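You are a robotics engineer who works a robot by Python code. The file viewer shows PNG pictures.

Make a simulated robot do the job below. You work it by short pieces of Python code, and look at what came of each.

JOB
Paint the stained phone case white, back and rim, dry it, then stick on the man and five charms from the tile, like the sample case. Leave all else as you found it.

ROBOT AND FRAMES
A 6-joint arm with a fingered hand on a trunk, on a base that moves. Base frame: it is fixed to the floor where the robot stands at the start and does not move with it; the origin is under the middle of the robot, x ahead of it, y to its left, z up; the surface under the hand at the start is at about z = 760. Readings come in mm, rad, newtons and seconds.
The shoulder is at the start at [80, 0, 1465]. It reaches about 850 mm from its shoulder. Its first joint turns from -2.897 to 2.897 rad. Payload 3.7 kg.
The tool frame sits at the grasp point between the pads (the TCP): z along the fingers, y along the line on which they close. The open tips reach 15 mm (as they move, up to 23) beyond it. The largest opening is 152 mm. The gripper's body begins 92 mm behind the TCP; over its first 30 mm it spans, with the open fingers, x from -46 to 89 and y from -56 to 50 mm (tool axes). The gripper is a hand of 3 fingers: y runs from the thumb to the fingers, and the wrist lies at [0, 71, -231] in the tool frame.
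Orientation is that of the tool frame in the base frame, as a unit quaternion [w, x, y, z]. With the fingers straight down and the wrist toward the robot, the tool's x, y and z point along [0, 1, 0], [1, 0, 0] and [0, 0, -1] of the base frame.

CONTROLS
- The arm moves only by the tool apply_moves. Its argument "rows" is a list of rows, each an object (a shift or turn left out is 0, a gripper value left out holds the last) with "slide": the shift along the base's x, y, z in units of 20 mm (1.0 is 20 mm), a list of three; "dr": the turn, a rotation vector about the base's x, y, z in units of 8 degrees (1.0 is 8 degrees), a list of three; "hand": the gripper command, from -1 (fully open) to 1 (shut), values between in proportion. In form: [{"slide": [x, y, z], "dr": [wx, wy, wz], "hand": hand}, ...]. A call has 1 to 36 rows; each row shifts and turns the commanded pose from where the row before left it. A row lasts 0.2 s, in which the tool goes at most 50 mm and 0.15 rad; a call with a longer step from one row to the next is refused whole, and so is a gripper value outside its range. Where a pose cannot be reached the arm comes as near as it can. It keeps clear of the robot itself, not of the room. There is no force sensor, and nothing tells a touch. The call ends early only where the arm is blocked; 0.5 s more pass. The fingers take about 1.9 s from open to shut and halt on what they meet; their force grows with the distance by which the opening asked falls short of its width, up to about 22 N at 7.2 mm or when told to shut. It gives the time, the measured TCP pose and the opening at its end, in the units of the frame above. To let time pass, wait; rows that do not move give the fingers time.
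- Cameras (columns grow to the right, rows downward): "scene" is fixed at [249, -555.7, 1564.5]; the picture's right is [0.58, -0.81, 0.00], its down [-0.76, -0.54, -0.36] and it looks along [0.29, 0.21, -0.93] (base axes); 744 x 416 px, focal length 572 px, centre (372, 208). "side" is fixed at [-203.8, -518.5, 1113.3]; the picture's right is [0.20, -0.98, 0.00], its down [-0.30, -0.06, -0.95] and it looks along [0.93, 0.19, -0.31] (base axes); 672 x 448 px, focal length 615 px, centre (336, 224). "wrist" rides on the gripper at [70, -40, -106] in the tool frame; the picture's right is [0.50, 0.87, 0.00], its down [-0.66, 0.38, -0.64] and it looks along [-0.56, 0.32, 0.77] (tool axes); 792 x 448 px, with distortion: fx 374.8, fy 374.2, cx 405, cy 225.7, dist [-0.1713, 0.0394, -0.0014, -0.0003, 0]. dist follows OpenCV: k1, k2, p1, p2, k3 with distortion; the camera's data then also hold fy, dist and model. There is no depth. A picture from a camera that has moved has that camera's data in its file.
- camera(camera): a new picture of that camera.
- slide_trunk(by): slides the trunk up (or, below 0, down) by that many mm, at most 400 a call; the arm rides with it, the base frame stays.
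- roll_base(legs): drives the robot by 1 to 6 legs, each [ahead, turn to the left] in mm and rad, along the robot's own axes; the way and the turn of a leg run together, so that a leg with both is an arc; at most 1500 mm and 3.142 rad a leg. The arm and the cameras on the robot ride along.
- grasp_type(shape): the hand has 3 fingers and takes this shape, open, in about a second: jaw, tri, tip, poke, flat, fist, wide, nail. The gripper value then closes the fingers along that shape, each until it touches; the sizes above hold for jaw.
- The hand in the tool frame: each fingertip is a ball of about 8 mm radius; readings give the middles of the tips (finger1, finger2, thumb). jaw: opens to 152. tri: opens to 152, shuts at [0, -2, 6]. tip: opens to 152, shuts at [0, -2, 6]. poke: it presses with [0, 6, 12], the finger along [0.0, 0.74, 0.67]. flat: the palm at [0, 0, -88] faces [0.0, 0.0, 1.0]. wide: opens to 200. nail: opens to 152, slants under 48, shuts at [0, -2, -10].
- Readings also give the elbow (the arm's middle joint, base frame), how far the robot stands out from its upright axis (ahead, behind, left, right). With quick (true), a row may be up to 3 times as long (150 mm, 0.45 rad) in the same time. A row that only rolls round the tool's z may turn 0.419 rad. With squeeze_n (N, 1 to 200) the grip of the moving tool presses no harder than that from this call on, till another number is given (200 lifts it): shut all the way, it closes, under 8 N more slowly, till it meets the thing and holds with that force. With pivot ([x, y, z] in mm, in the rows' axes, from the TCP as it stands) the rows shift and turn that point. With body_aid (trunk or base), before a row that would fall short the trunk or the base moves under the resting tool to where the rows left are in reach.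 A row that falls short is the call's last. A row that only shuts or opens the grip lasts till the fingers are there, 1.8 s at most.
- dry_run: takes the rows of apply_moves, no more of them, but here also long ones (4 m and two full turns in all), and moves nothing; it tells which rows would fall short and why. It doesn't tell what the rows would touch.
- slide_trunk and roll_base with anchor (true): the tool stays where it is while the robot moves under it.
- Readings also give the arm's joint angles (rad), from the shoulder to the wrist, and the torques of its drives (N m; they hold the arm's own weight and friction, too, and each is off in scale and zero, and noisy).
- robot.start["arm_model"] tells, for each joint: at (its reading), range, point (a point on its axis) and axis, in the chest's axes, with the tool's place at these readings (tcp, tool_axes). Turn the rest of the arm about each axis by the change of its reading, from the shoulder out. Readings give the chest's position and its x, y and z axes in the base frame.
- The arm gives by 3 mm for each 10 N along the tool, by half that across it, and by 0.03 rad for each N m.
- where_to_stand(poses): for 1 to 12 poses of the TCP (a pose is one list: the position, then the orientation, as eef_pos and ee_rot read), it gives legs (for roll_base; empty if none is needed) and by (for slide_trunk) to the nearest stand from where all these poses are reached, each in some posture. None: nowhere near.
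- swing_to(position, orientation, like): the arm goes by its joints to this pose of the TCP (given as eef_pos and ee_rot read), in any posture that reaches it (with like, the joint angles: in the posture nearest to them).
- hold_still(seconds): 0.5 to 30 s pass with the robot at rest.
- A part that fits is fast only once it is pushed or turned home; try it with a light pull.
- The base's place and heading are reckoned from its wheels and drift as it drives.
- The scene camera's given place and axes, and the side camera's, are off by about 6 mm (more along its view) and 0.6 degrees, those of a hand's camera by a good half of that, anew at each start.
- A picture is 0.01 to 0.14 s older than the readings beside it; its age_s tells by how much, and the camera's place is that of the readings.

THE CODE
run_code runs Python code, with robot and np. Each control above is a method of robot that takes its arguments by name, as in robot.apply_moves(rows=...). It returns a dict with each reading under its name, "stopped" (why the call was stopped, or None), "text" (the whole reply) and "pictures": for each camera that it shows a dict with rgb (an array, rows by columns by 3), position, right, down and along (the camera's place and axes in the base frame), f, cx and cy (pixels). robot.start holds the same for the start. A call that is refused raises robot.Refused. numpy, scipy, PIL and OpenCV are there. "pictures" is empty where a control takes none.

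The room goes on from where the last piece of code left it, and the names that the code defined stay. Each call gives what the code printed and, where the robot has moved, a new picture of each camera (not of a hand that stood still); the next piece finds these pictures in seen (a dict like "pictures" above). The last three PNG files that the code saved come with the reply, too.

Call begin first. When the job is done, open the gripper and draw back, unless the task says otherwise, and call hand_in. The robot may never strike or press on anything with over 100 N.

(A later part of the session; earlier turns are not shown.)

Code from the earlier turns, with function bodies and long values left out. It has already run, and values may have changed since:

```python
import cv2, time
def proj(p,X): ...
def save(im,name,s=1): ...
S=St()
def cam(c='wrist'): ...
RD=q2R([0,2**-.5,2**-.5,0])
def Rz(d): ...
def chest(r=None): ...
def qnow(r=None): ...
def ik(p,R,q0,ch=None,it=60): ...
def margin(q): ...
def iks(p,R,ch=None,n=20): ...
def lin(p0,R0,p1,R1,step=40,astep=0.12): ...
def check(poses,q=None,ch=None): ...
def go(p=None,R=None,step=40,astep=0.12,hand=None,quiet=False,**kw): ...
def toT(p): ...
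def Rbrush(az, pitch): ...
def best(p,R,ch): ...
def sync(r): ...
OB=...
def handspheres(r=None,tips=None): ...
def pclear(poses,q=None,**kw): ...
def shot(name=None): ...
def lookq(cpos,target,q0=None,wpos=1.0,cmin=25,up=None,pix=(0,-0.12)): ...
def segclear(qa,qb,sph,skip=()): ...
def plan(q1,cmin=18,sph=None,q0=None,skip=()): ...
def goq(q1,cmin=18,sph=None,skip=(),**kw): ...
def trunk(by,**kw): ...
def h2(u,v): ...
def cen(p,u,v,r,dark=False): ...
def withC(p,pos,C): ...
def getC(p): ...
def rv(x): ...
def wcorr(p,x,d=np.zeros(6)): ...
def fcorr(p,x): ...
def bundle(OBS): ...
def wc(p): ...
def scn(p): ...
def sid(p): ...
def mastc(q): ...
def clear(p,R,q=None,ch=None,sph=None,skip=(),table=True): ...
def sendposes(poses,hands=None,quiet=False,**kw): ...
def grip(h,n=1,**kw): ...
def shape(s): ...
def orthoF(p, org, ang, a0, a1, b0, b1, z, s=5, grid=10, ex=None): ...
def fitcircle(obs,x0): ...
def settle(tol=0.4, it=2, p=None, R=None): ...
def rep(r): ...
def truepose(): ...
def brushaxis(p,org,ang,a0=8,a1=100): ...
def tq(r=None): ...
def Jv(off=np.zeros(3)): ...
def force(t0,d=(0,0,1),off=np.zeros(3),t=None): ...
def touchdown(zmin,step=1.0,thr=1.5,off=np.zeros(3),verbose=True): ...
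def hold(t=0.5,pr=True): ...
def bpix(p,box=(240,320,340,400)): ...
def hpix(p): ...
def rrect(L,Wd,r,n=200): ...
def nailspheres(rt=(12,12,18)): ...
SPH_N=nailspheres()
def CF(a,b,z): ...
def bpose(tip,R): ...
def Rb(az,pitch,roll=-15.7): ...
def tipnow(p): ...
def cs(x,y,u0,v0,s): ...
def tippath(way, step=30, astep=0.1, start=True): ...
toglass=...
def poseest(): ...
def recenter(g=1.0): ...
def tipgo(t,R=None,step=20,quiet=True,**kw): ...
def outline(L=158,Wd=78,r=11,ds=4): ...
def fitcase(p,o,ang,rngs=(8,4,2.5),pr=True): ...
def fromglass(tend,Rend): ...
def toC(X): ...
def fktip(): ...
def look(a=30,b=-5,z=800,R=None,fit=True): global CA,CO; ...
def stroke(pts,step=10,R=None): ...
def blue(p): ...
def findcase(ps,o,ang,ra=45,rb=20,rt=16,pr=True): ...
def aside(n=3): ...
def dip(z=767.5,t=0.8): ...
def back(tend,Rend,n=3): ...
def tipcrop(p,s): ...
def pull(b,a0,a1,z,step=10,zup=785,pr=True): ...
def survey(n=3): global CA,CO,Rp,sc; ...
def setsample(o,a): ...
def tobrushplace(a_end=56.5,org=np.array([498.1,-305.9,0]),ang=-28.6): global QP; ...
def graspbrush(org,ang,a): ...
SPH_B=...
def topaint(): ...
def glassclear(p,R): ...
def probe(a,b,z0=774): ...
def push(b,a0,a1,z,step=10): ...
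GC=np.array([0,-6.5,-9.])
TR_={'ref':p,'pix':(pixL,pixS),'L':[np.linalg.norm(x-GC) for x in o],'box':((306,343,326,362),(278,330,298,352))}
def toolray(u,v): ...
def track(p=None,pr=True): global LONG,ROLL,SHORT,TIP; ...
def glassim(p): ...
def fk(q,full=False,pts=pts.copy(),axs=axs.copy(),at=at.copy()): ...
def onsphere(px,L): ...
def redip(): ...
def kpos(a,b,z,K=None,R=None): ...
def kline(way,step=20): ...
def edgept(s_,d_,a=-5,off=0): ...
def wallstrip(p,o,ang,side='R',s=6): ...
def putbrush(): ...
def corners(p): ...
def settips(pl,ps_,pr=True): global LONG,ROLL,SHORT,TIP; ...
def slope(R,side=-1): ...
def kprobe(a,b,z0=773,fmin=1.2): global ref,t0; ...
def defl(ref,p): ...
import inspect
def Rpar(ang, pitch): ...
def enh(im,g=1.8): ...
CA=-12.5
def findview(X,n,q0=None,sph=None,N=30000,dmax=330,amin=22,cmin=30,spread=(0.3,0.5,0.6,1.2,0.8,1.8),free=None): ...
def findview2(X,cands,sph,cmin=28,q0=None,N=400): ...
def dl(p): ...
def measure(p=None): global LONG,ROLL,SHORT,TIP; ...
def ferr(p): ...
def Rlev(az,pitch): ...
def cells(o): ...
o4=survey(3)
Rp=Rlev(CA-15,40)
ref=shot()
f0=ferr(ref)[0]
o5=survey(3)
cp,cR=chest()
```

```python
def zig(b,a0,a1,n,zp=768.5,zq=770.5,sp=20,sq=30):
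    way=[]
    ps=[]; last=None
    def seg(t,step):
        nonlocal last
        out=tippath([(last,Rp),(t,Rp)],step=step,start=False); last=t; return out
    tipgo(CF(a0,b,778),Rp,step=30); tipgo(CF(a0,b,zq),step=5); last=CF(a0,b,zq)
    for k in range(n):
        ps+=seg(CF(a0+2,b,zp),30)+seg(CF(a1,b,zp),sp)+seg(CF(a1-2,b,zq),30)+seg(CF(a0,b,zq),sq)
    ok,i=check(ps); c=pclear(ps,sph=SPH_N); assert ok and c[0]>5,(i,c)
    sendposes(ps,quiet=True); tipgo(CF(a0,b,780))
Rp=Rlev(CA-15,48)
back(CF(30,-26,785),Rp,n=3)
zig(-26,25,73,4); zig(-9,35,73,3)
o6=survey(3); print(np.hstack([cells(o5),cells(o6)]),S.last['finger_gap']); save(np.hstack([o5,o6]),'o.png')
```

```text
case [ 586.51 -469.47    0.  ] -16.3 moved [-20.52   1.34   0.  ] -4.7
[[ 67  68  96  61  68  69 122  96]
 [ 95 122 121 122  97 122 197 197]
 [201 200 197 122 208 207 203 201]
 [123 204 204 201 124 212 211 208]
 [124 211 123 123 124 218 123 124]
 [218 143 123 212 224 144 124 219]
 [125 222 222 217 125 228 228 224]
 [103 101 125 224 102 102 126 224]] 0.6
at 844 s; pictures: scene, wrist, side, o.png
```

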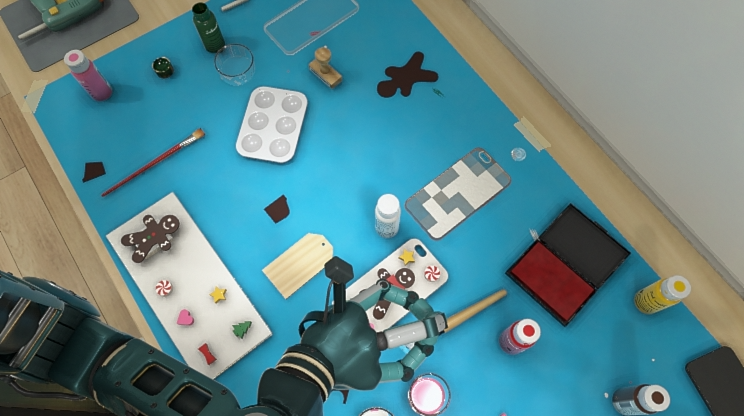

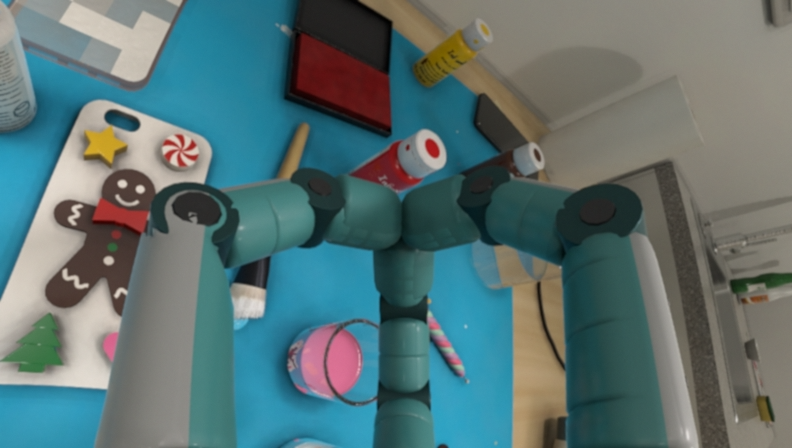

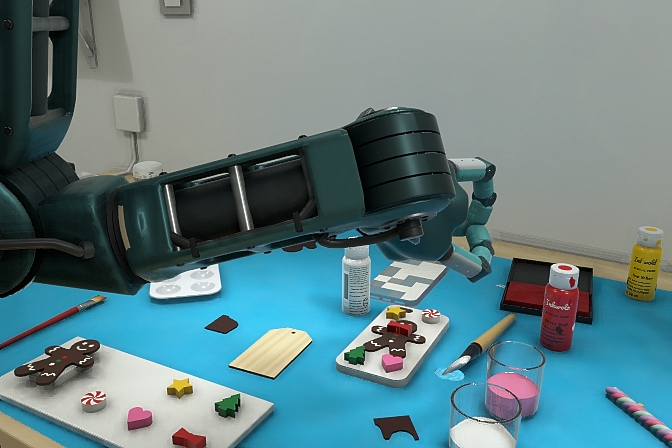

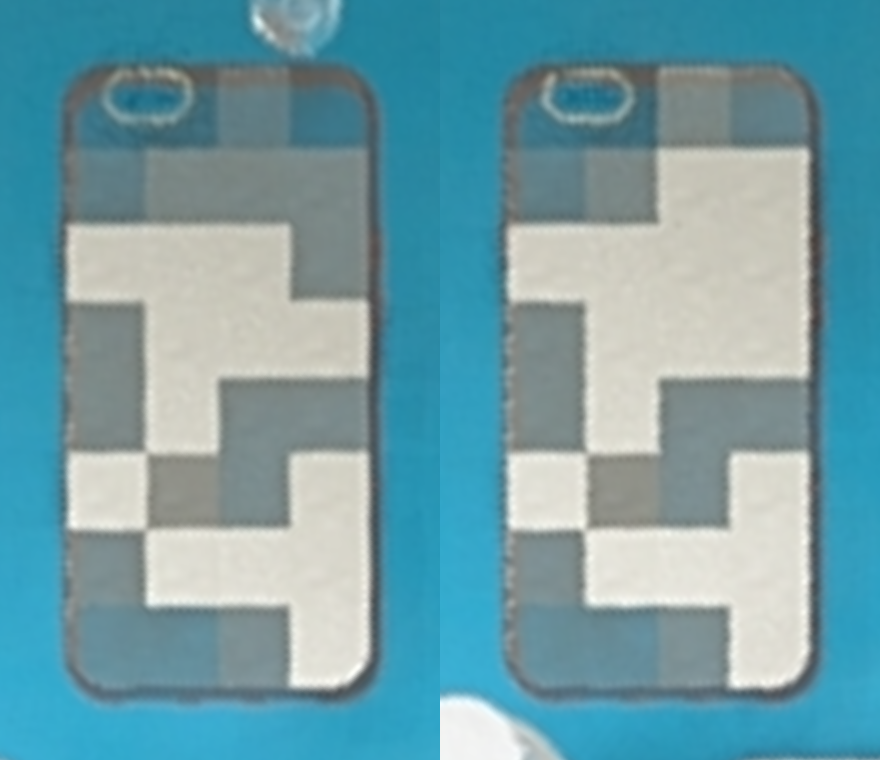

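```python
go(S.p+[0,0,40],step=20); trunk(100)
sc=scn(cam('scene'))
R=Rz(75)@RD; q,e=ik([470,-520,930],R,[-0.1,0.47,1.1,0.0,-1.7,0.]); print(q,e,qnow())
for s_ in iks([470,-520,930],R): print(s_)
```

```text
t 844.6 cmd [ 374.03 -548.18  958.84] err [-2.53  0.38 -0.64] aerr [0.16 0.05 0.08] fk [-2.63 -0.72  0.81] gap 0.1 tq [0.27, 2.18, -0.07, 4.61, 0.88, 0.55, -0.24]
trunk [58.2, -269.9, 1419.1] [371.8, -548.9, 1057.8] None
[ 0.06  0.29  1.64 -0.7  -1.75 -1.91] 1.3939012393130181e-06 [ 1.06 -0.28  2.29  1.15 -1.76  0.45]
[ 0.06  0.29  1.64 -0.7  -1.75 -1.91]
at 846 s; pictures: scene, wrist, side
```

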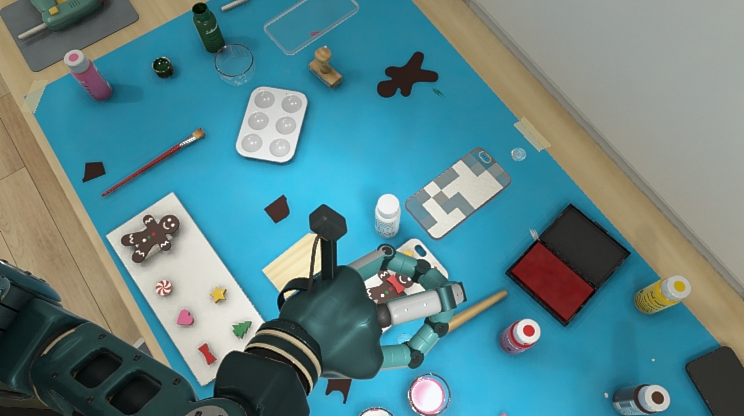

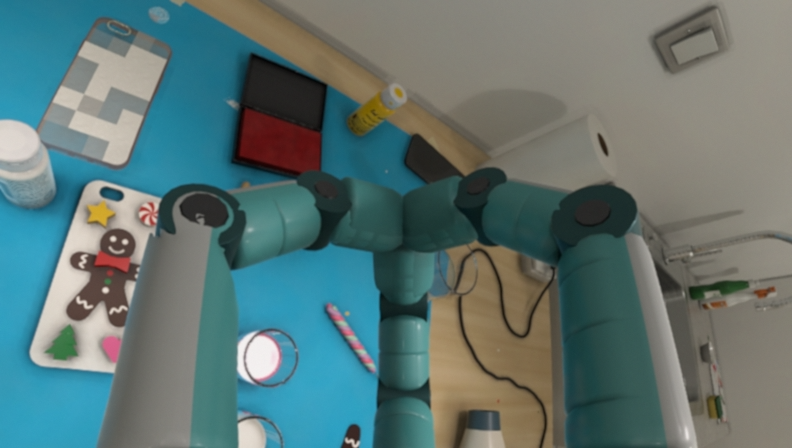

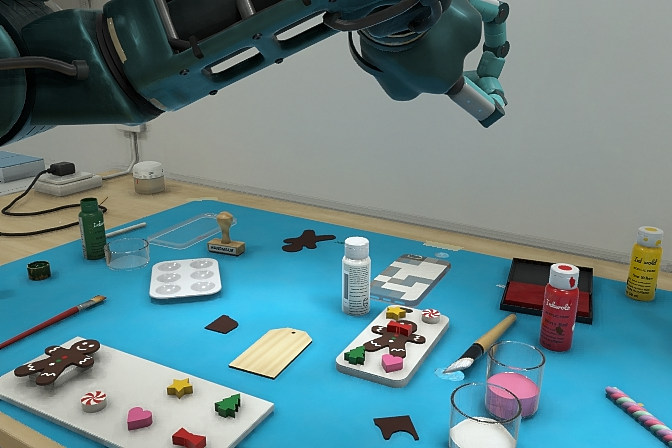

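```python
q=np.array([0.06,0.29,1.64,-0.7,-1.75,-1.91]); 
Rv=Rb(CA+20,60,0); 
ims=[];ims2=[]
R=Rz(-60)@RD
for s_ in iks([420,-480,950],R): print('a',s_)
for yaw in range(-180,180,30):
    print(yaw,[s_ for s_ in iks([440,-565,800],Rz(yaw)@RD,ch=(chest()[0]+[0,0,-20],chest()[1]),n=10)])
for sh in ('jaw','tri','tip'):
    shape(sh); grip(0.8,squeeze_n=10); hold(0.5,False); s=sid(cam('side')); uv=proj(s,S.p)[0].astype(int); ims.append(s['rgb'][max(0,uv[1]-80):max(0,uv[1]-80)+140,uv[0]-100:uv[0]+40]); ims2.append(shot()['rgb'][100:400,200:600])
save(np.hstack(ims),'s.png',3); save(np.hstack(ims2),'w.png')
```

```text
-180 [array([ 0.49,  0.18,  1.37,  0.57, -1.12,  2.16])]
-150 [array([ 0.54,  0.29,  1.22,  0.7 , -1.42,  1.65])]
-120 [array([ 0.53,  0.42,  1.  ,  0.65, -1.68,  1.2 ])]
-90 [array([ 0.48,  0.56,  0.76,  0.47, -1.85,  0.74])]
-60 [array([ 0.41,  0.68,  0.53,  0.19, -1.88,  0.28])]
-30 [array([ 0.33,  0.7 ,  0.48, -0.11, -1.88, -0.16])]
0 [array([ 0.26,  0.6 ,  0.69, -0.4 , -1.87, -0.62])]
30 [array([ 0.21,  0.46,  0.94, -0.61, -1.74, -1.09])]
60 [array([ 0.19,  0.32,  1.17, -0.7 , -1.5 , -1.53])]
90 [array([ 0.22,  0.2 ,  1.34, -0.62, -1.2 , -2.01])]
120 [array([0.3 , 0.13, 1.44, 2.83, 0.94, 0.5 ]), array([ 0.3 ,  0.13,  1.44, -0.31, -0.94, -2.64])]
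150 [array([ 0.4 ,  0.12,  1.45,  0.19, -0.9 ,  2.84])]
jaw 145.5 [[66.7, 39.0, 7.7], [-66.8, 37.5, 7.9], [0.4, -81.5, 8.2]]
0.8 gap 15.0 [[10.0, 5.5, 5.0], [-10.3, 6.2, 4.7], [-0.4, -13.4, 4.9]] [371.8, -549.0, 1058.3]
tri 140.8 [[70.4, 40.8, 7.9], [-68.6, 39.8, 7.4], [0.5, -81.7, 7.0]]
0.8 gap 15.9 [[12.3, 8.1, 5.4], [-11.8, 7.0, 5.4], [0.6, -16.4, 7.2]] [371.8, -549.0, 1058.3]
tip 142.5 [[68.5, 38.5, 7.7], [-67.8, 39.7, 8.7], [0.4, -82.4, 7.9]]
0.8 gap 16.7 [[12.5, 6.2, 4.9], [-12.2, 6.9, 4.2], [-0.6, -16.3, 6.1]] [371.8, -549.0, 1058.3]
at 860 s; pictures: scene, wrist, side, s.png, w.png
```

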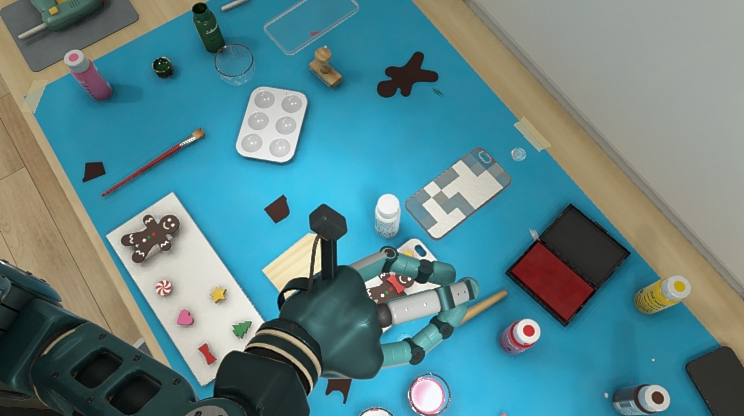

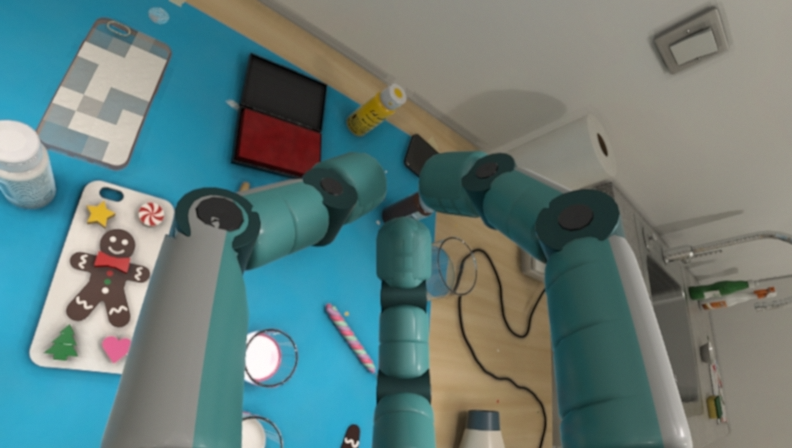

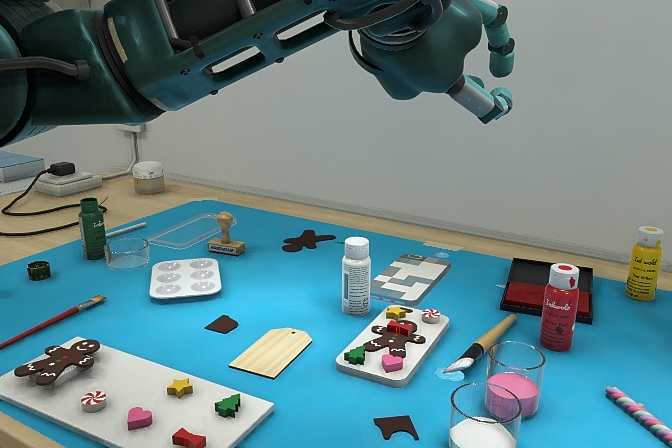

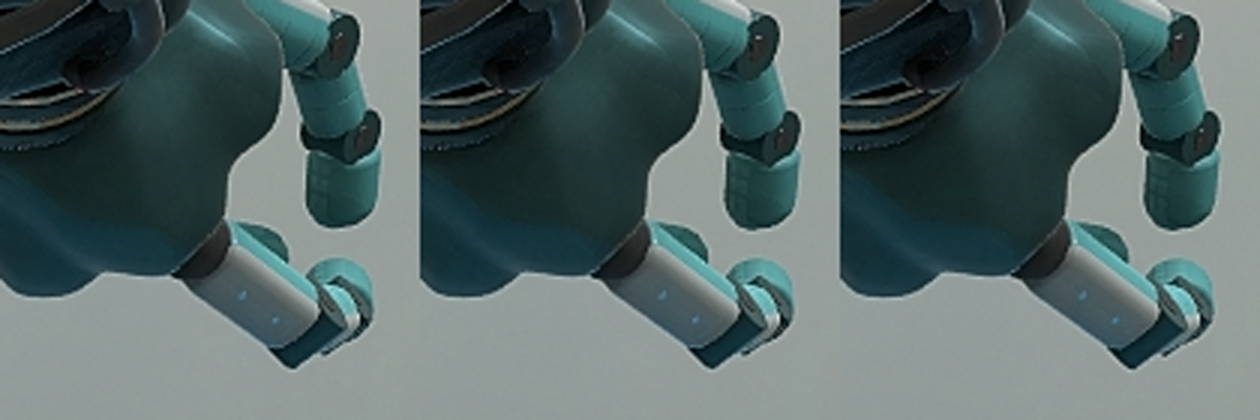

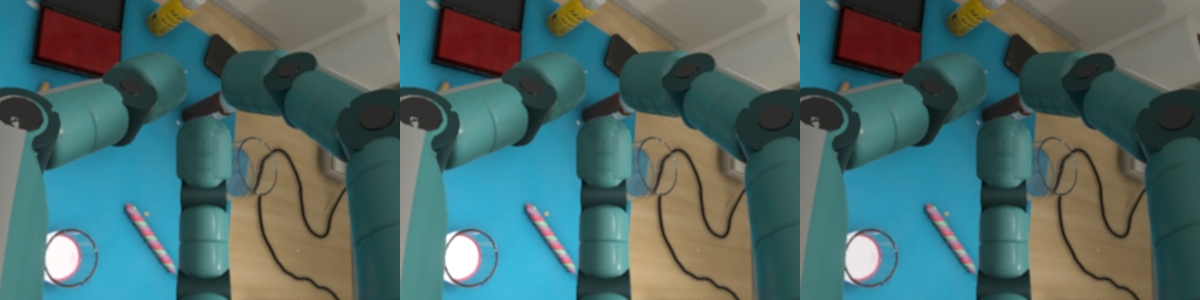

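```python
shape('nail'); grip(0.45)
R=Rz(-112)@RD; q,e=ik([465,-560,880],R,[0.53,0.45,0.95,0.6,-1.72,1.1]); print(q,e,margin(q))
goq(q,cmin=25); p=wc(shot('d1'))
save(orthoF(p,[440,-562],-22,-110,110,-90,110,767,4),'o.png')
```

```text
nail 140.0 [[69.2, 39.9, 8.3], [-68.5, 39.8, 8.4], [-0.3, -80.0, 7.2]]
0.45 gap 42.4 [[25.4, 14.7, -9.8], [-24.4, 14.3, -10.4], [0.2, -29.5, -9.1]] [371.8, -549.0, 1058.3]
[ 0.47  0.47  1.16  0.66 -1.89  1.26] 1.035962216742991e-05 0.11382793767008814
t 866.9 cmd [ 465.01 -560.01  880.  ] err [1.79 1.51 0.4 ] aerr [-0.2   0.16  0.32] fk [ 0.27  1.05 -0.74] gap 42.4 tq [0.97, 12.37, 0.01, 4.97, 0.57, -0.1, -0.11]
at 867 s; pictures: scene, wrist, side, o.png
```

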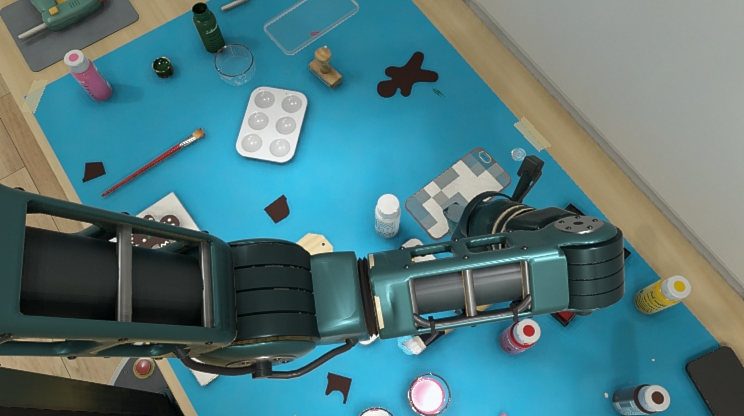

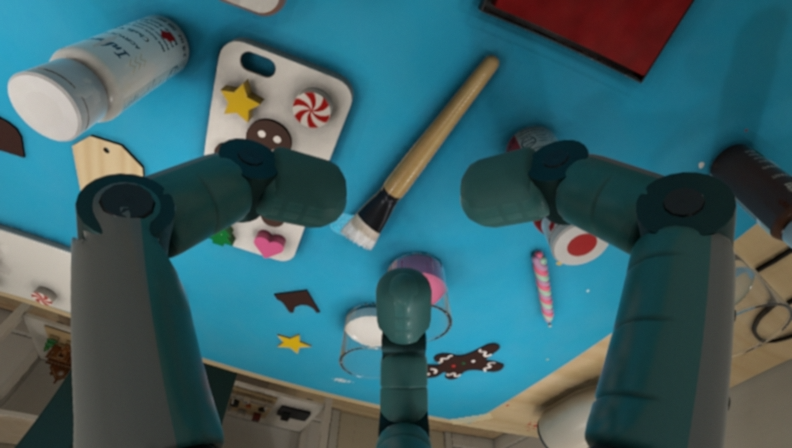

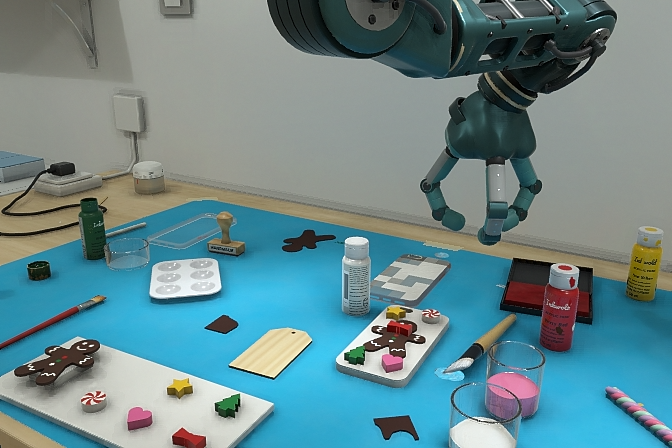

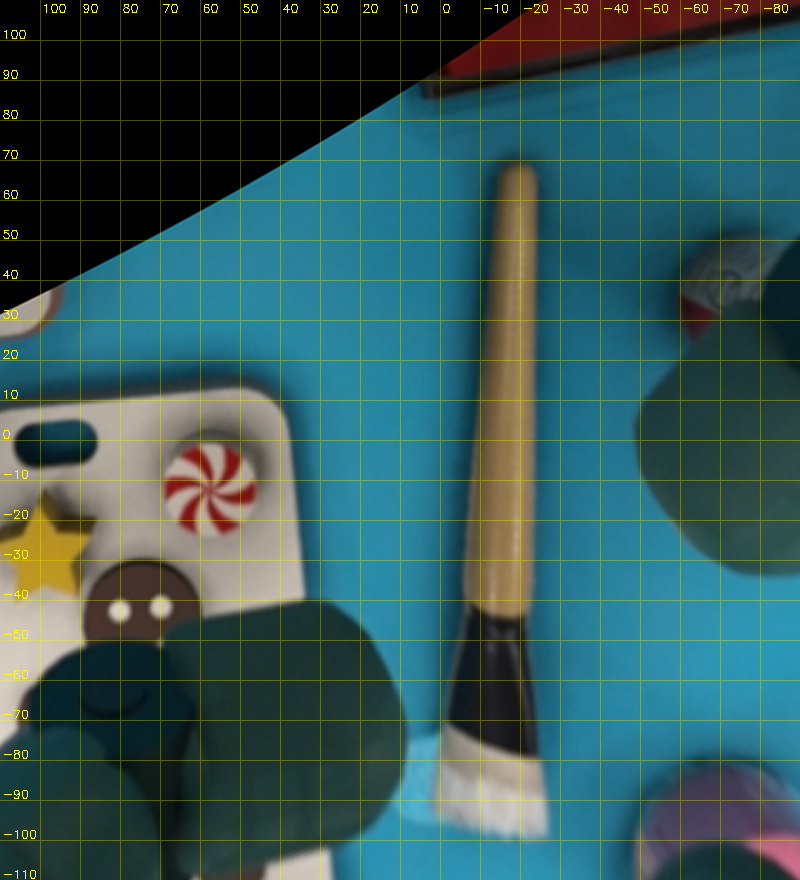

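```python
OB['red']=(*(np.array([440,-562,0])+Rz(-22)@[33,-78,0])[:2],18,856); print(OB['red'])
o_=np.array([440,-562,0])+Rz(-22)@[69,-19.3,0]
ang,org,w=brushaxis(p,o_,-24+180); print(ang,org,w)
R=Rz(90+ang-180)@RD; ax=Rz(ang)[:,0]; P=org+80*ax+6*R[:,1]; P[2]=760
SPO=nailspheres((29,29,29))
q,e=ik([P[0],P[1],880],R,[0.06,0.29,1.64,-0.7,-1.75,-1.5]); print(q,e,margin(q))
for z in (860,830,800,780,760): 
    q2,e=ik([P[0],P[1],z],R,q); print(z,clear(np.r_[P[:2],z],R,q2,sph=SPO,table=False),clear(np.r_[P[:2],z],R,q2,sph=SPO,table=False,skip=('samp1','samp2','samp3')))
goq(q,cmin=22,sph=SPO); go([P[0],P[1],800],R,step=15); p=recenter(0.7); go([P[0],P[1],790],step=10); p=wc(shot('d2'))
save(orthoF(p,org,ang,-10,180,-60,60,767,4),'o.png'); print(S.p,P)
```

```text
(np.float64(441.3777529142628), np.float64(-646.6823582389345), 18, 856)
155.1065564455691 [ 496.57 -606.13    0.  ] [15.5  9. ]
[ 0.21  0.25  1.5  -0.69 -1.63 -1.79] 5.733519028788241e-06 0.3800298203244399
860 (25.8, 'red', 18) (25.8, 'red', 18)
830 (20.4, 'red', 20) (20.4, 'red', 20)
800 (18.0, 'red', 20) (18.0, 'red', 20)
780 (7.8, 'samp2', 2) (18.0, 'red', 20)
760 (0.7, 'samp2', 3) (12.8, 'red', 24)
t 873.8 cmd [ 426.56 -567.01  879.99] err [0.84 0.31 1.51] aerr [ 0.2  -0.16  0.07] fk [1.45 0.66 0.47] gap 42.4 tq [0.49, 10.03, -0.05, 5.22, -0.55, 0.22, -0.1]
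t 875.4 cmd [ 426.53 -567.02  800.  ] err [ 0.17 -1.38  0.2 ] aerr [ 0.29 -0.3  -0.06] fk [ 0.6  -0.52 -0.32] gap 42.4 tq [0.3, 9.97, -0.1, 5.0, -0.68, 0.0, -0.03]
recenter [ 0.78 -0.19  0.29]
t 876.3 cmd [ 426.53 -567.02  790.  ] err [ 0.57  0.02 -1.5 ] aerr [ 0.29 -0.3  -0.06] fk [-0.3 -0.  -0.8] gap 42.4 tq [0.47, 10.09, -0.04, 4.94, -0.6, -0.06, -0.11]
[ 426.53 -567.02  790.  ] [ 426.53 -567.02  760.  ]
at 876 s; pictures: scene, wrist, side, o.png
```

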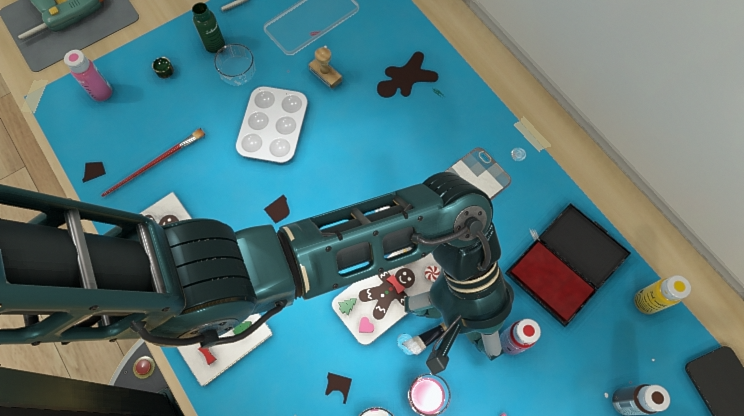

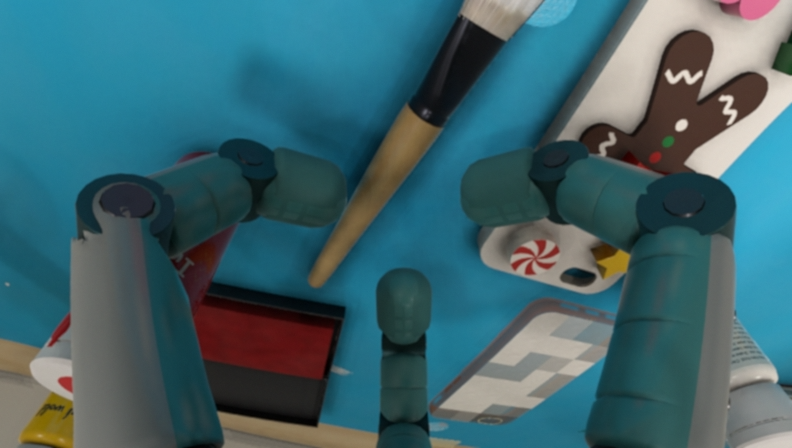

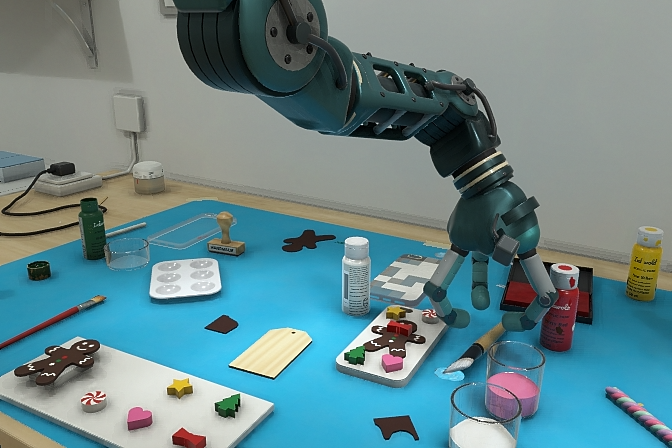

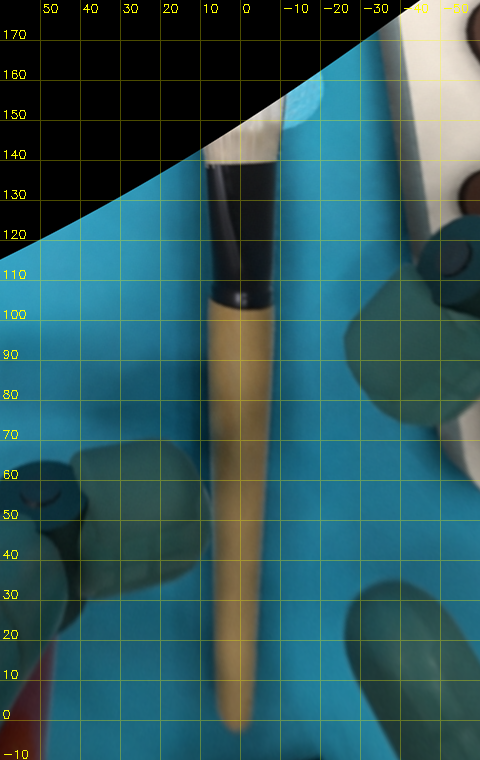

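```python
grip(0.52); go([P[0],P[1],765],step=6); touchdown(756,1.0,2.0)
print(S.p)
grip(1.0,squeeze_n=5); hold(); hold()
go(S.p+[0,0,8],step=8); grip(1.0,squeeze_n=10); hold(1); go(S.p+[0,0,20],step=8)
```

```text
0.52 gap 35.9 [[21.5, 13.6, -11.0], [-22.5, 12.9, -11.0], [0.1, -26.4, -10.0]] [426.9, -566.9, 788.4]
t 878.6 cmd [ 426.53 -567.02  765.  ] err [-1.43  0.62 -0.1 ] aerr [ 0.31 -0.19 -0.06] fk [-0.6   0.23  0.31] gap 36.5 tq [0.48, 10.81, -0.03, 4.8, -0.63, 0.0, -0.07]
z 764.0 meas 764.8 fk 764.0 F 0.25 [ 0.53 11.23  4.4  -0.65  0.01 -0.04]
z 763.0 meas 763.2 fk 762.3 F 0.24 [ 0.52 11.25  4.32 -0.65  0.02 -0.03]
z 762.0 meas 761.5 fk 761.8 F 0.03 [ 0.57 11.28  4.39 -0.65  0.02 -0.03]
z 761.0 meas 761.4 fk 760.0 F 0.04 [ 0.52 11.2   4.37 -0.65  0.02 -0.04]
z 760.0 meas 760.9 fk 760.0 F 0.10 [ 0.54 11.28  4.28 -0.65  0.02 -0.04]
z 759.0 meas 759.7 fk 758.4 F 0.49 [ 0.22 10.48  4.34 -0.66  0.05 -0.02]
z 758.0 meas 759.6 fk 757.8 F 0.30 [ 0.83 10.47  4.68 -0.56  0.03 -0.1 ]
z 757.0 meas 757.7 fk 757.8 F 1.39 [ 0.92 10.09  4.26 -0.49 -0.02 -0.12]
z 756.0 meas 758.1 fk 758.4 F 3.24 [-0.04  9.21  3.8  -0.37 -0.17 -0.05]
[ 426.53 -567.02  756.  ]
1.0 gap 26.3 [[17.1, 9.4, -10.2], [-17.1, 9.9, -9.8], [-0.4, -20.5, -9.8]] [424.3, -566.2, 757.8]
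hold 884.0 21.6 [[14.9, 8.6, -9.4], [-13.6, 8.3, -10.1], [-0.2, -21.4, -10.0]] [424.7, -565.9, 757.7] [0.56, 9.79, 0.02, 3.77, -0.42, -0.08, -0.1]
hold 884.5 19.5 [[12.9, 7.2, -11.2], [-13.1, 7.1, -11.6], [0.0, -18.8, -10.5]] [425.5, -566.3, 757.4] [0.2, 10.39, -0.02, 4.16, -0.38, 0.01, -0.02]
t 885.3 cmd [ 426.53 -567.02  764.  ] err [-2.93  1.12  0.3 ] aerr [ 0.31 -0.19 -0.06] fk [-2.66  0.72  0.04] gap 18.7 tq [0.54, 11.4, -0.04, 4.17, -0.61, 0.02, -0.05]
1.0 gap 17.0 [[10.4, 6.3, -11.5], [-10.9, 6.8, -12.0], [-0.3, -18.9, -10.3]] [423.9, -566.2, 764.4]
hold 886.9 15.6 [[11.1, 6.3, -10.8], [-10.9, 5.9, -10.7], [-0.3, -18.9, -10.3]] [423.9, -566.3, 764.4] [0.53, 10.82, -0.03, 4.46, -0.62, -0.03, -0.06]
t 888.0 cmd [ 426.53 -567.02  784.  ] err [-1.73  0.42 -0.6 ] aerr [ 0.29 -0.3  -0.06] fk [-1.52  0.92  0.18] gap 15.7 tq [0.31, 11.18, -0.08, 4.43, -0.65, 0.03, -0.04]
at 888 s; pictures: scene, wrist, side
```

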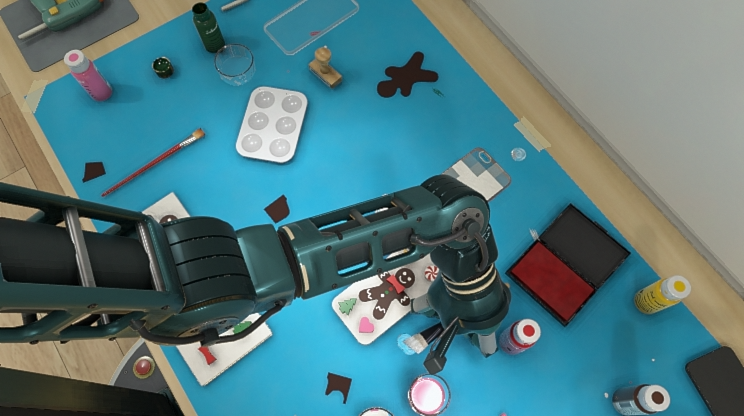

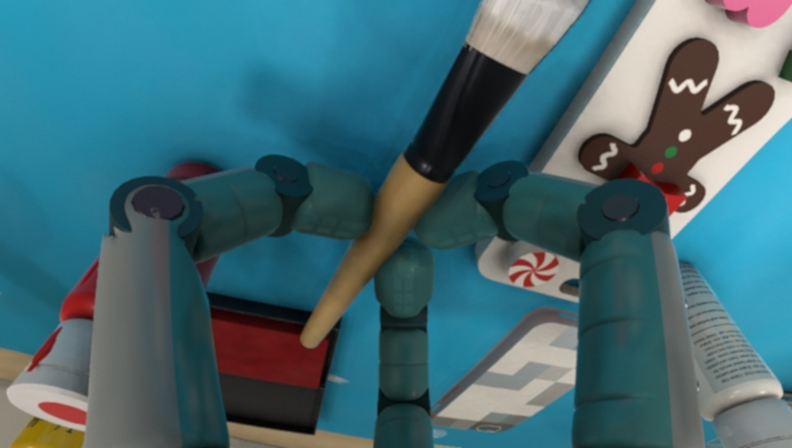

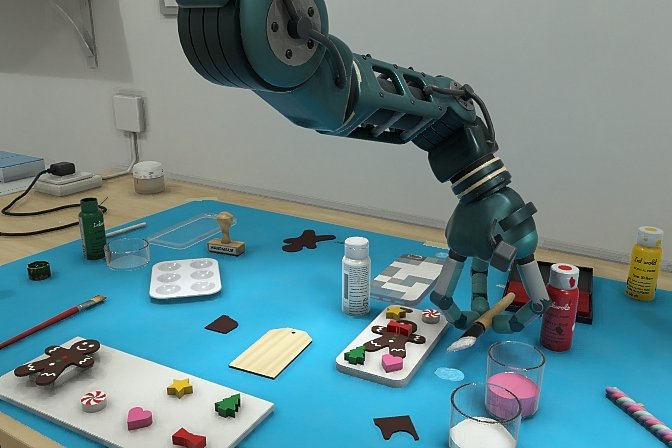

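```python
SPH_R=np.vstack([SPH_N,[[x,-6,-10,12] for x in (-80,-55,-30,30,55,80)]])
def gochk(p,R=None,sph=None,cmin=8,step=25,skip=(),table=False,**kw):
    R=S.R if R is None else R; ps=lin(S.p,S.R,np.array(p,float),R,step,0.1); ok,i=check(ps); c=pclear(ps,sph=SPH_N if sph is None else sph,table=table,skip=skip)
    assert ok and c[0]>cmin,(i,c); return sendposes(ps,quiet=True,**kw)
gochk([S.p[0],S.p[1],885],sph=SPH_R,cmin=5); assert S.last['finger_gap']>13
gochk([585,-345,885],sph=SPH_R); gochk([585,-345,775],sph=SPH_R,step=20); go([585,-345,768],step=6)
touchdown(757,1.0,1.6,verbose=False); print(S.p)
grip(0.7); grip(0.45); hold(0.7); go(S.p+[0,0,40],step=15); p=wc(shot('r2'))
save(orthoF(p,[585,-345],155,-100,100,-40,40,767,4),'o.png')
```

```text
Traceback (most recent call last):
  File "code123", line 6, in <module>
    gochk([585,-345,885],sph=SPH_R); gochk([585,-345,775],sph=SPH_R,step=20); go([585,-345,768],step=6)
                                     ~~~~~^^^^^^^^^^^^^^^^^^^^^^^^^^^^^^^^^^
  File "code123", line 4, in gochk
    assert ok and c[0]>cmin,(i,c); return sendposes(ps,quiet=True,**kw)
           ^^^^^^^^^^^^^^^^
AssertionError: ((3, 6, np.float64(0.027), array([-0.39,  0.71,  0.43, -0.6 , -1.51, -0.95])), (30.3, 'white', 28))
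at 892 s; pictures: scene, wrist, side
```

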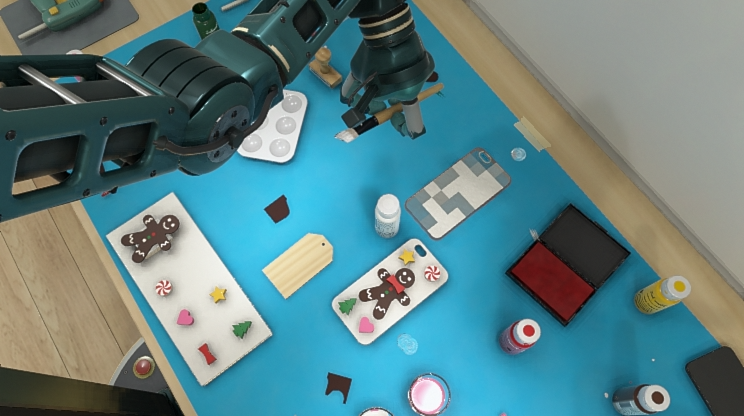

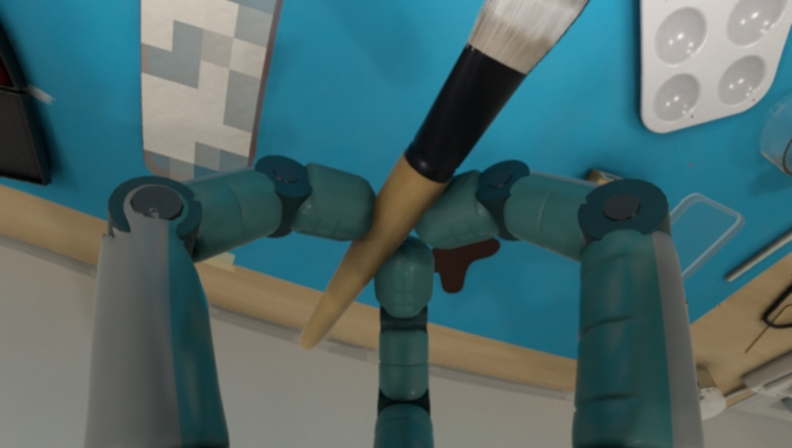

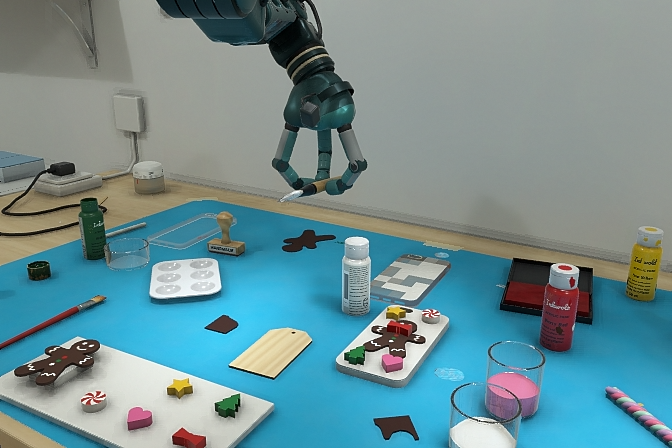

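```python
trunk(-90); gochk([585,-345,775],Rz(65.1)@RD,sph=SPH_R,step=15); go([585,-345,768],step=6)
touchdown(757,1.0,1.6,verbose=False); print(S.p)
grip(0.7); grip(0.45); hold(0.7); go(S.p+[0,0,40],step=15); p=wc(shot('r2'))
save(orthoF(p,[585,-345],155,-100,100,-40,40,767,4),'o.png')
R2=Rz(-115)@RD
for z in (760,800,850): print(z,ik([595,-360,z],R2,[0.1,0.6,0.8,0.6,-1.72,1.1]))
```

```text
trunk [57.4, -270.3, 1333.0] [582.7, -345.1, 797.0] None
t 895.8 cmd [ 585. -345.  768.] err [ 1.4 -0.2 -1.2] aerr [-0.17  0.27 -0.17] fk [-0.12  0.36 -0.43] gap 16.1 tq [0.55, 14.45, -0.03, 4.67, -0.6, -0.32, -0.09]
[ 585. -345.  758.]
0.7 gap 22.4 [[13.5, 8.3, -11.6], [-13.9, 8.1, -10.7], [-1.0, -22.0, -10.7]] [585.5, -343.9, 757.0]
0.45 gap 45.9 [[25.0, 13.6, -10.7], [-25.1, 14.3, -10.9], [0.0, -32.7, -8.9]] [585.8, -344.8, 758.6]
hold 905.6 38.7 [[24.3, 14.0, -10.7], [-25.1, 14.3, -10.9], [0.9, -27.2, -10.1]] [585.7, -344.4, 758.1] [0.71, 13.53, -0.02, 4.15, -0.5, -0.24, -0.09]
t 906.7 cmd [ 585. -345.  798.] err [-0.1 -0.1 -2.4] aerr [-0.22  0.05 -0.06] fk [-0.38 -0.62 -0.93] gap 41.5 tq [0.75, 14.44, -0.05, 4.2, -0.58, -0.16, -0.05]
760 (array([-0.07,  0.5 ,  0.98,  0.7 , -1.4 ,  1.63]), np.float64(1.7846387804073166e-06))
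800 (array([-0.07,  0.47,  1.17,  0.69, -1.53,  1.74]), np.float64(2.525463482947921e-06))
850 (array([-0.07,  0.48,  1.35,  0.69, -1.68,  1.85]), np.float64(6.523000286679641e-06))
at 907 s; pictures: scene, wrist, side, o.png
```

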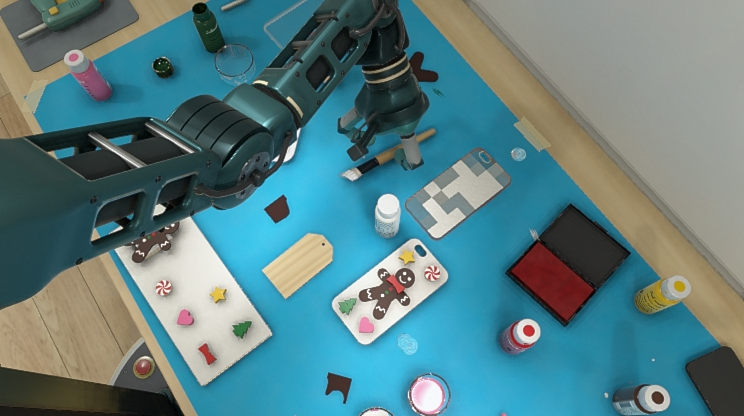

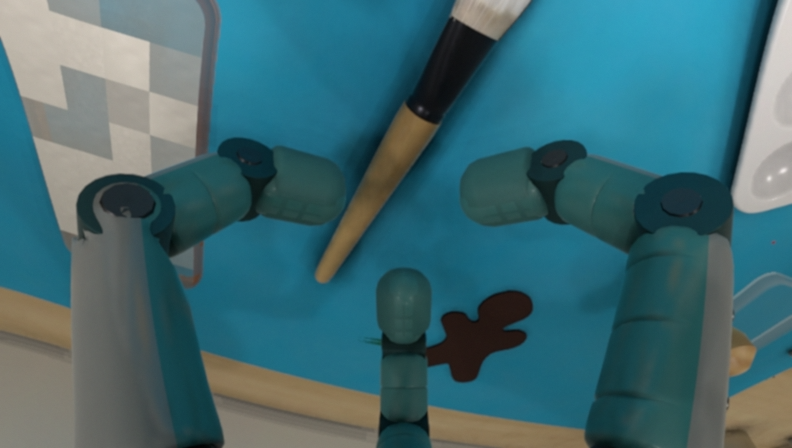

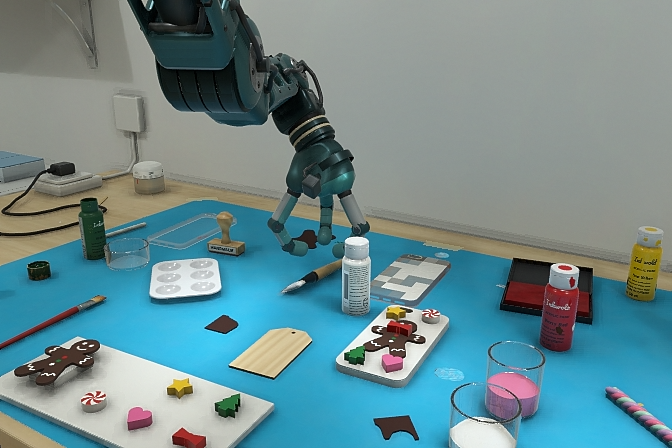

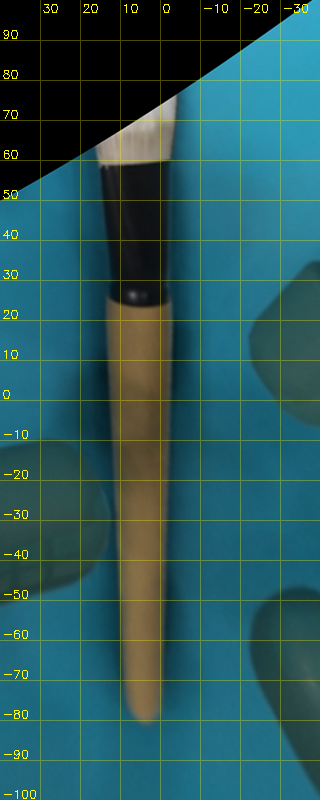

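```python
def findbrush(p,org,ang):
    # org: guess of the handle end, ang: heading from the handle end to the tip
    ang,org,w=brushaxis(p,org,ang)
    im=orthoF(p,org,ang,-20,30,-3,3,765,4,0).astype(float); m=((im[...,0]>im[...,2]+15)&(im[...,0]>60)).mean(1)>0.5; a0=30-np.nonzero(m)[0].max()/4+1.5
    org=org+a0*Rz(ang)[:,0]; print('brush',org,ang,w); return org,ang
org,ang=findbrush(p,np.array([585,-345,0])+Rz(155)@[-80,4,0],156)
def grasp2(org,ang,a=72):
    R=Rz(ang+90)@RD; P=org+a*Rz(ang)[:,0]+6*R[:,1]
    gochk([P[0],P[1],785],R,sph=SPO,step=12); recenter(0.6); go([P[0],P[1],764],step=8,quiet=True)
    touchdown(755,1.0,2.2,verbose=False); print('z',S.p[2],S.last['eef_pos'])
    grip(1.0,squeeze_n=5); hold(1.5,False); hold(1.0)
    go(S.p+[0,0,8],step=8,quiet=True); grip(1.0,squeeze_n=10); hold(1); go(S.p+[0,0,20],step=10,quiet=True); return shot('bg3')
R=Rz(ang+90)@RD; P=org+72*Rz(ang)[:,0]+6*R[:,1]
q,e=ik([P[0],P[1],830],R,[-0.07,0.47,1.17,0.69,-1.53,1.74]); print(q,e)
gochk(S.p+[0,0,40],sph=SPO); goq(q,cmin=18,sph=SPO)
p=grasp2(org,ang)
```

```text
brush [ 655.73 -382.62    0.  ] 155.5778950700621 [14.75  8.25]
[-0.07  0.45  1.33  0.69 -1.64  1.81] 6.973855508165772e-07
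t 914.6 cmd [ 587.62 -358.34  830.1 ] err [1.08 0.94 1.9 ] aerr [ 0.06 -0.24  0.18] fk [0.11 1.3  1.09] gap 41.5 tq [0.1, 12.95, -0.03, 4.68, 0.41, 0.09, -0.03]
recenter [ 0.51  0.16 -0.39]
z 757.0 [588.1, -359.6, 758.5]
1.0 gap 31.9 [[21.1, 11.2, -10.1], [-19.8, 11.6, -10.8], [-0.4, -23.5, -10.1]] [586.6, -358.3, 759.4]
hold 923.3 16.9 [[12.4, 7.7, -10.3], [-10.5, 5.4, -11.1], [-0.5, -19.5, -10.9]] [588.3, -358.3, 757.2] [0.66, 11.66, -0.01, 4.4, 0.16, 0.06, -0.05]
1.0 gap 14.7 [[9.9, 5.7, -11.8], [-9.5, 4.5, -12.5], [0.4, -19.7, -9.6]] [586.1, -357.7, 764.3]
hold 925.9 14.6 [[8.5, 4.6, -12.3], [-9.5, 4.5, -12.5], [0.4, -19.7, -9.6]] [586.1, -357.7, 764.3] [0.52, 12.95, -0.06, 4.96, 0.55, 0.1, -0.06]
at 927 s; pictures: scene, wrist, side
```

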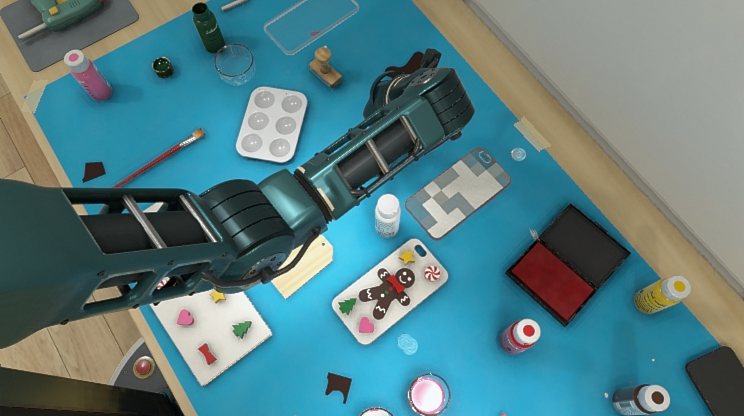

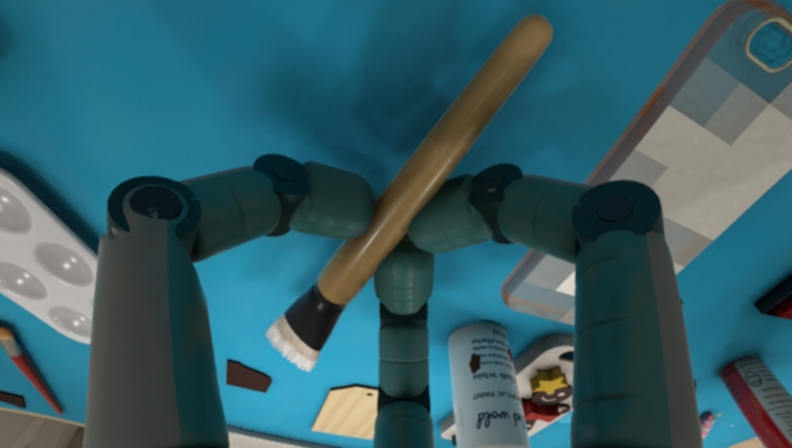

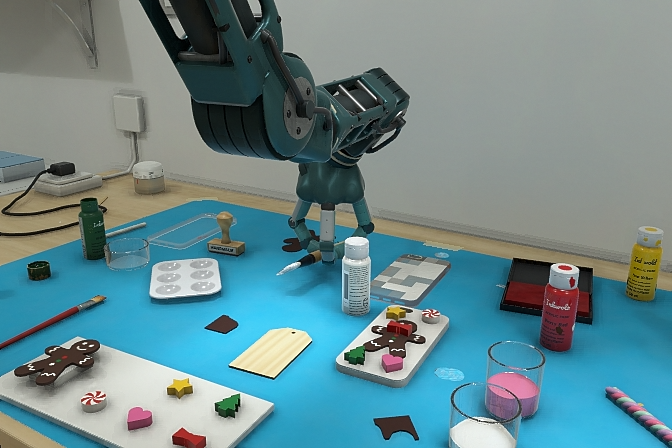

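```python
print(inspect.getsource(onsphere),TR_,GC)
gochk(S.p+[0,0,70],sph=SPH_R)
gochk([650,-350,900],Rb(-15,50,-10),sph=SPH_B,table=True,cmin=20)
p=shot('n1'); s=cam('side'); o,m=corners(p); print(o)
uv=proj(sid(s),tipnow(p))[0].astype(int); print(uv)
save(np.hstack([cv2.resize(p['rgb'][300:400,240:340],None,fx=7,fy=7,interpolation=cv2.INTER_CUBIC),cv2.resize(s['rgb'][uv[1]-35:uv[1]+15,uv[0]-25:uv[0]+25],None,fx=14,fy=14,interpolation=cv2.INTER_CUBIC)]),'w.png')
```

```text
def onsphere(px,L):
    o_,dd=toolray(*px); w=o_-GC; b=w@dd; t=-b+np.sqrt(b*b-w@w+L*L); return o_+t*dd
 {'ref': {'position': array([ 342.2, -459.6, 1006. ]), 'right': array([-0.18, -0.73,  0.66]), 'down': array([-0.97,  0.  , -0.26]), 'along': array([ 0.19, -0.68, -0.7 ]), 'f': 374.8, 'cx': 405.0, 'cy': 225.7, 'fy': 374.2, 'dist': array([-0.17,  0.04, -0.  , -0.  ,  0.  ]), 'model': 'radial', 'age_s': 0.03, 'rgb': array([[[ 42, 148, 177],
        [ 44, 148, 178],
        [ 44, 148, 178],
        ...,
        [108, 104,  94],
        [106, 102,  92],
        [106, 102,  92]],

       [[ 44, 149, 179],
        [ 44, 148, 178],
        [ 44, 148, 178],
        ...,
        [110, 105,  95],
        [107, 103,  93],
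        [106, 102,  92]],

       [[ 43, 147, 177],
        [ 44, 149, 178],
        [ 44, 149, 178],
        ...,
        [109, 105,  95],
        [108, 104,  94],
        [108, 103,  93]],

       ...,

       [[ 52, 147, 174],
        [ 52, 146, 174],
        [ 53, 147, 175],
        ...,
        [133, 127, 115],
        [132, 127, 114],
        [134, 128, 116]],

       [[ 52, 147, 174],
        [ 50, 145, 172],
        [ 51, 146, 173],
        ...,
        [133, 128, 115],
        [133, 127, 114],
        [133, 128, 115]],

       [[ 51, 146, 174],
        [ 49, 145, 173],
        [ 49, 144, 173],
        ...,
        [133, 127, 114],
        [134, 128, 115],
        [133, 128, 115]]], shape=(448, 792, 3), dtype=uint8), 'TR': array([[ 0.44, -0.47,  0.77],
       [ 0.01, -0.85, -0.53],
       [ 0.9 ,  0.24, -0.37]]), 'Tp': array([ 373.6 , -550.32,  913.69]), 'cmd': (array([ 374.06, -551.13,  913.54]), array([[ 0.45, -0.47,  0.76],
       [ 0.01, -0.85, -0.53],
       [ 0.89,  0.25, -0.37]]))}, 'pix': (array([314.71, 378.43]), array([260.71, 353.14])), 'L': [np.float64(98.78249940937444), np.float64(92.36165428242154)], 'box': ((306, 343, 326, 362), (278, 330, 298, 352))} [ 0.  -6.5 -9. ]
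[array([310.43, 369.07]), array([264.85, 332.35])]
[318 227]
at 930 s; pictures: scene, wrist, side, w.png
```

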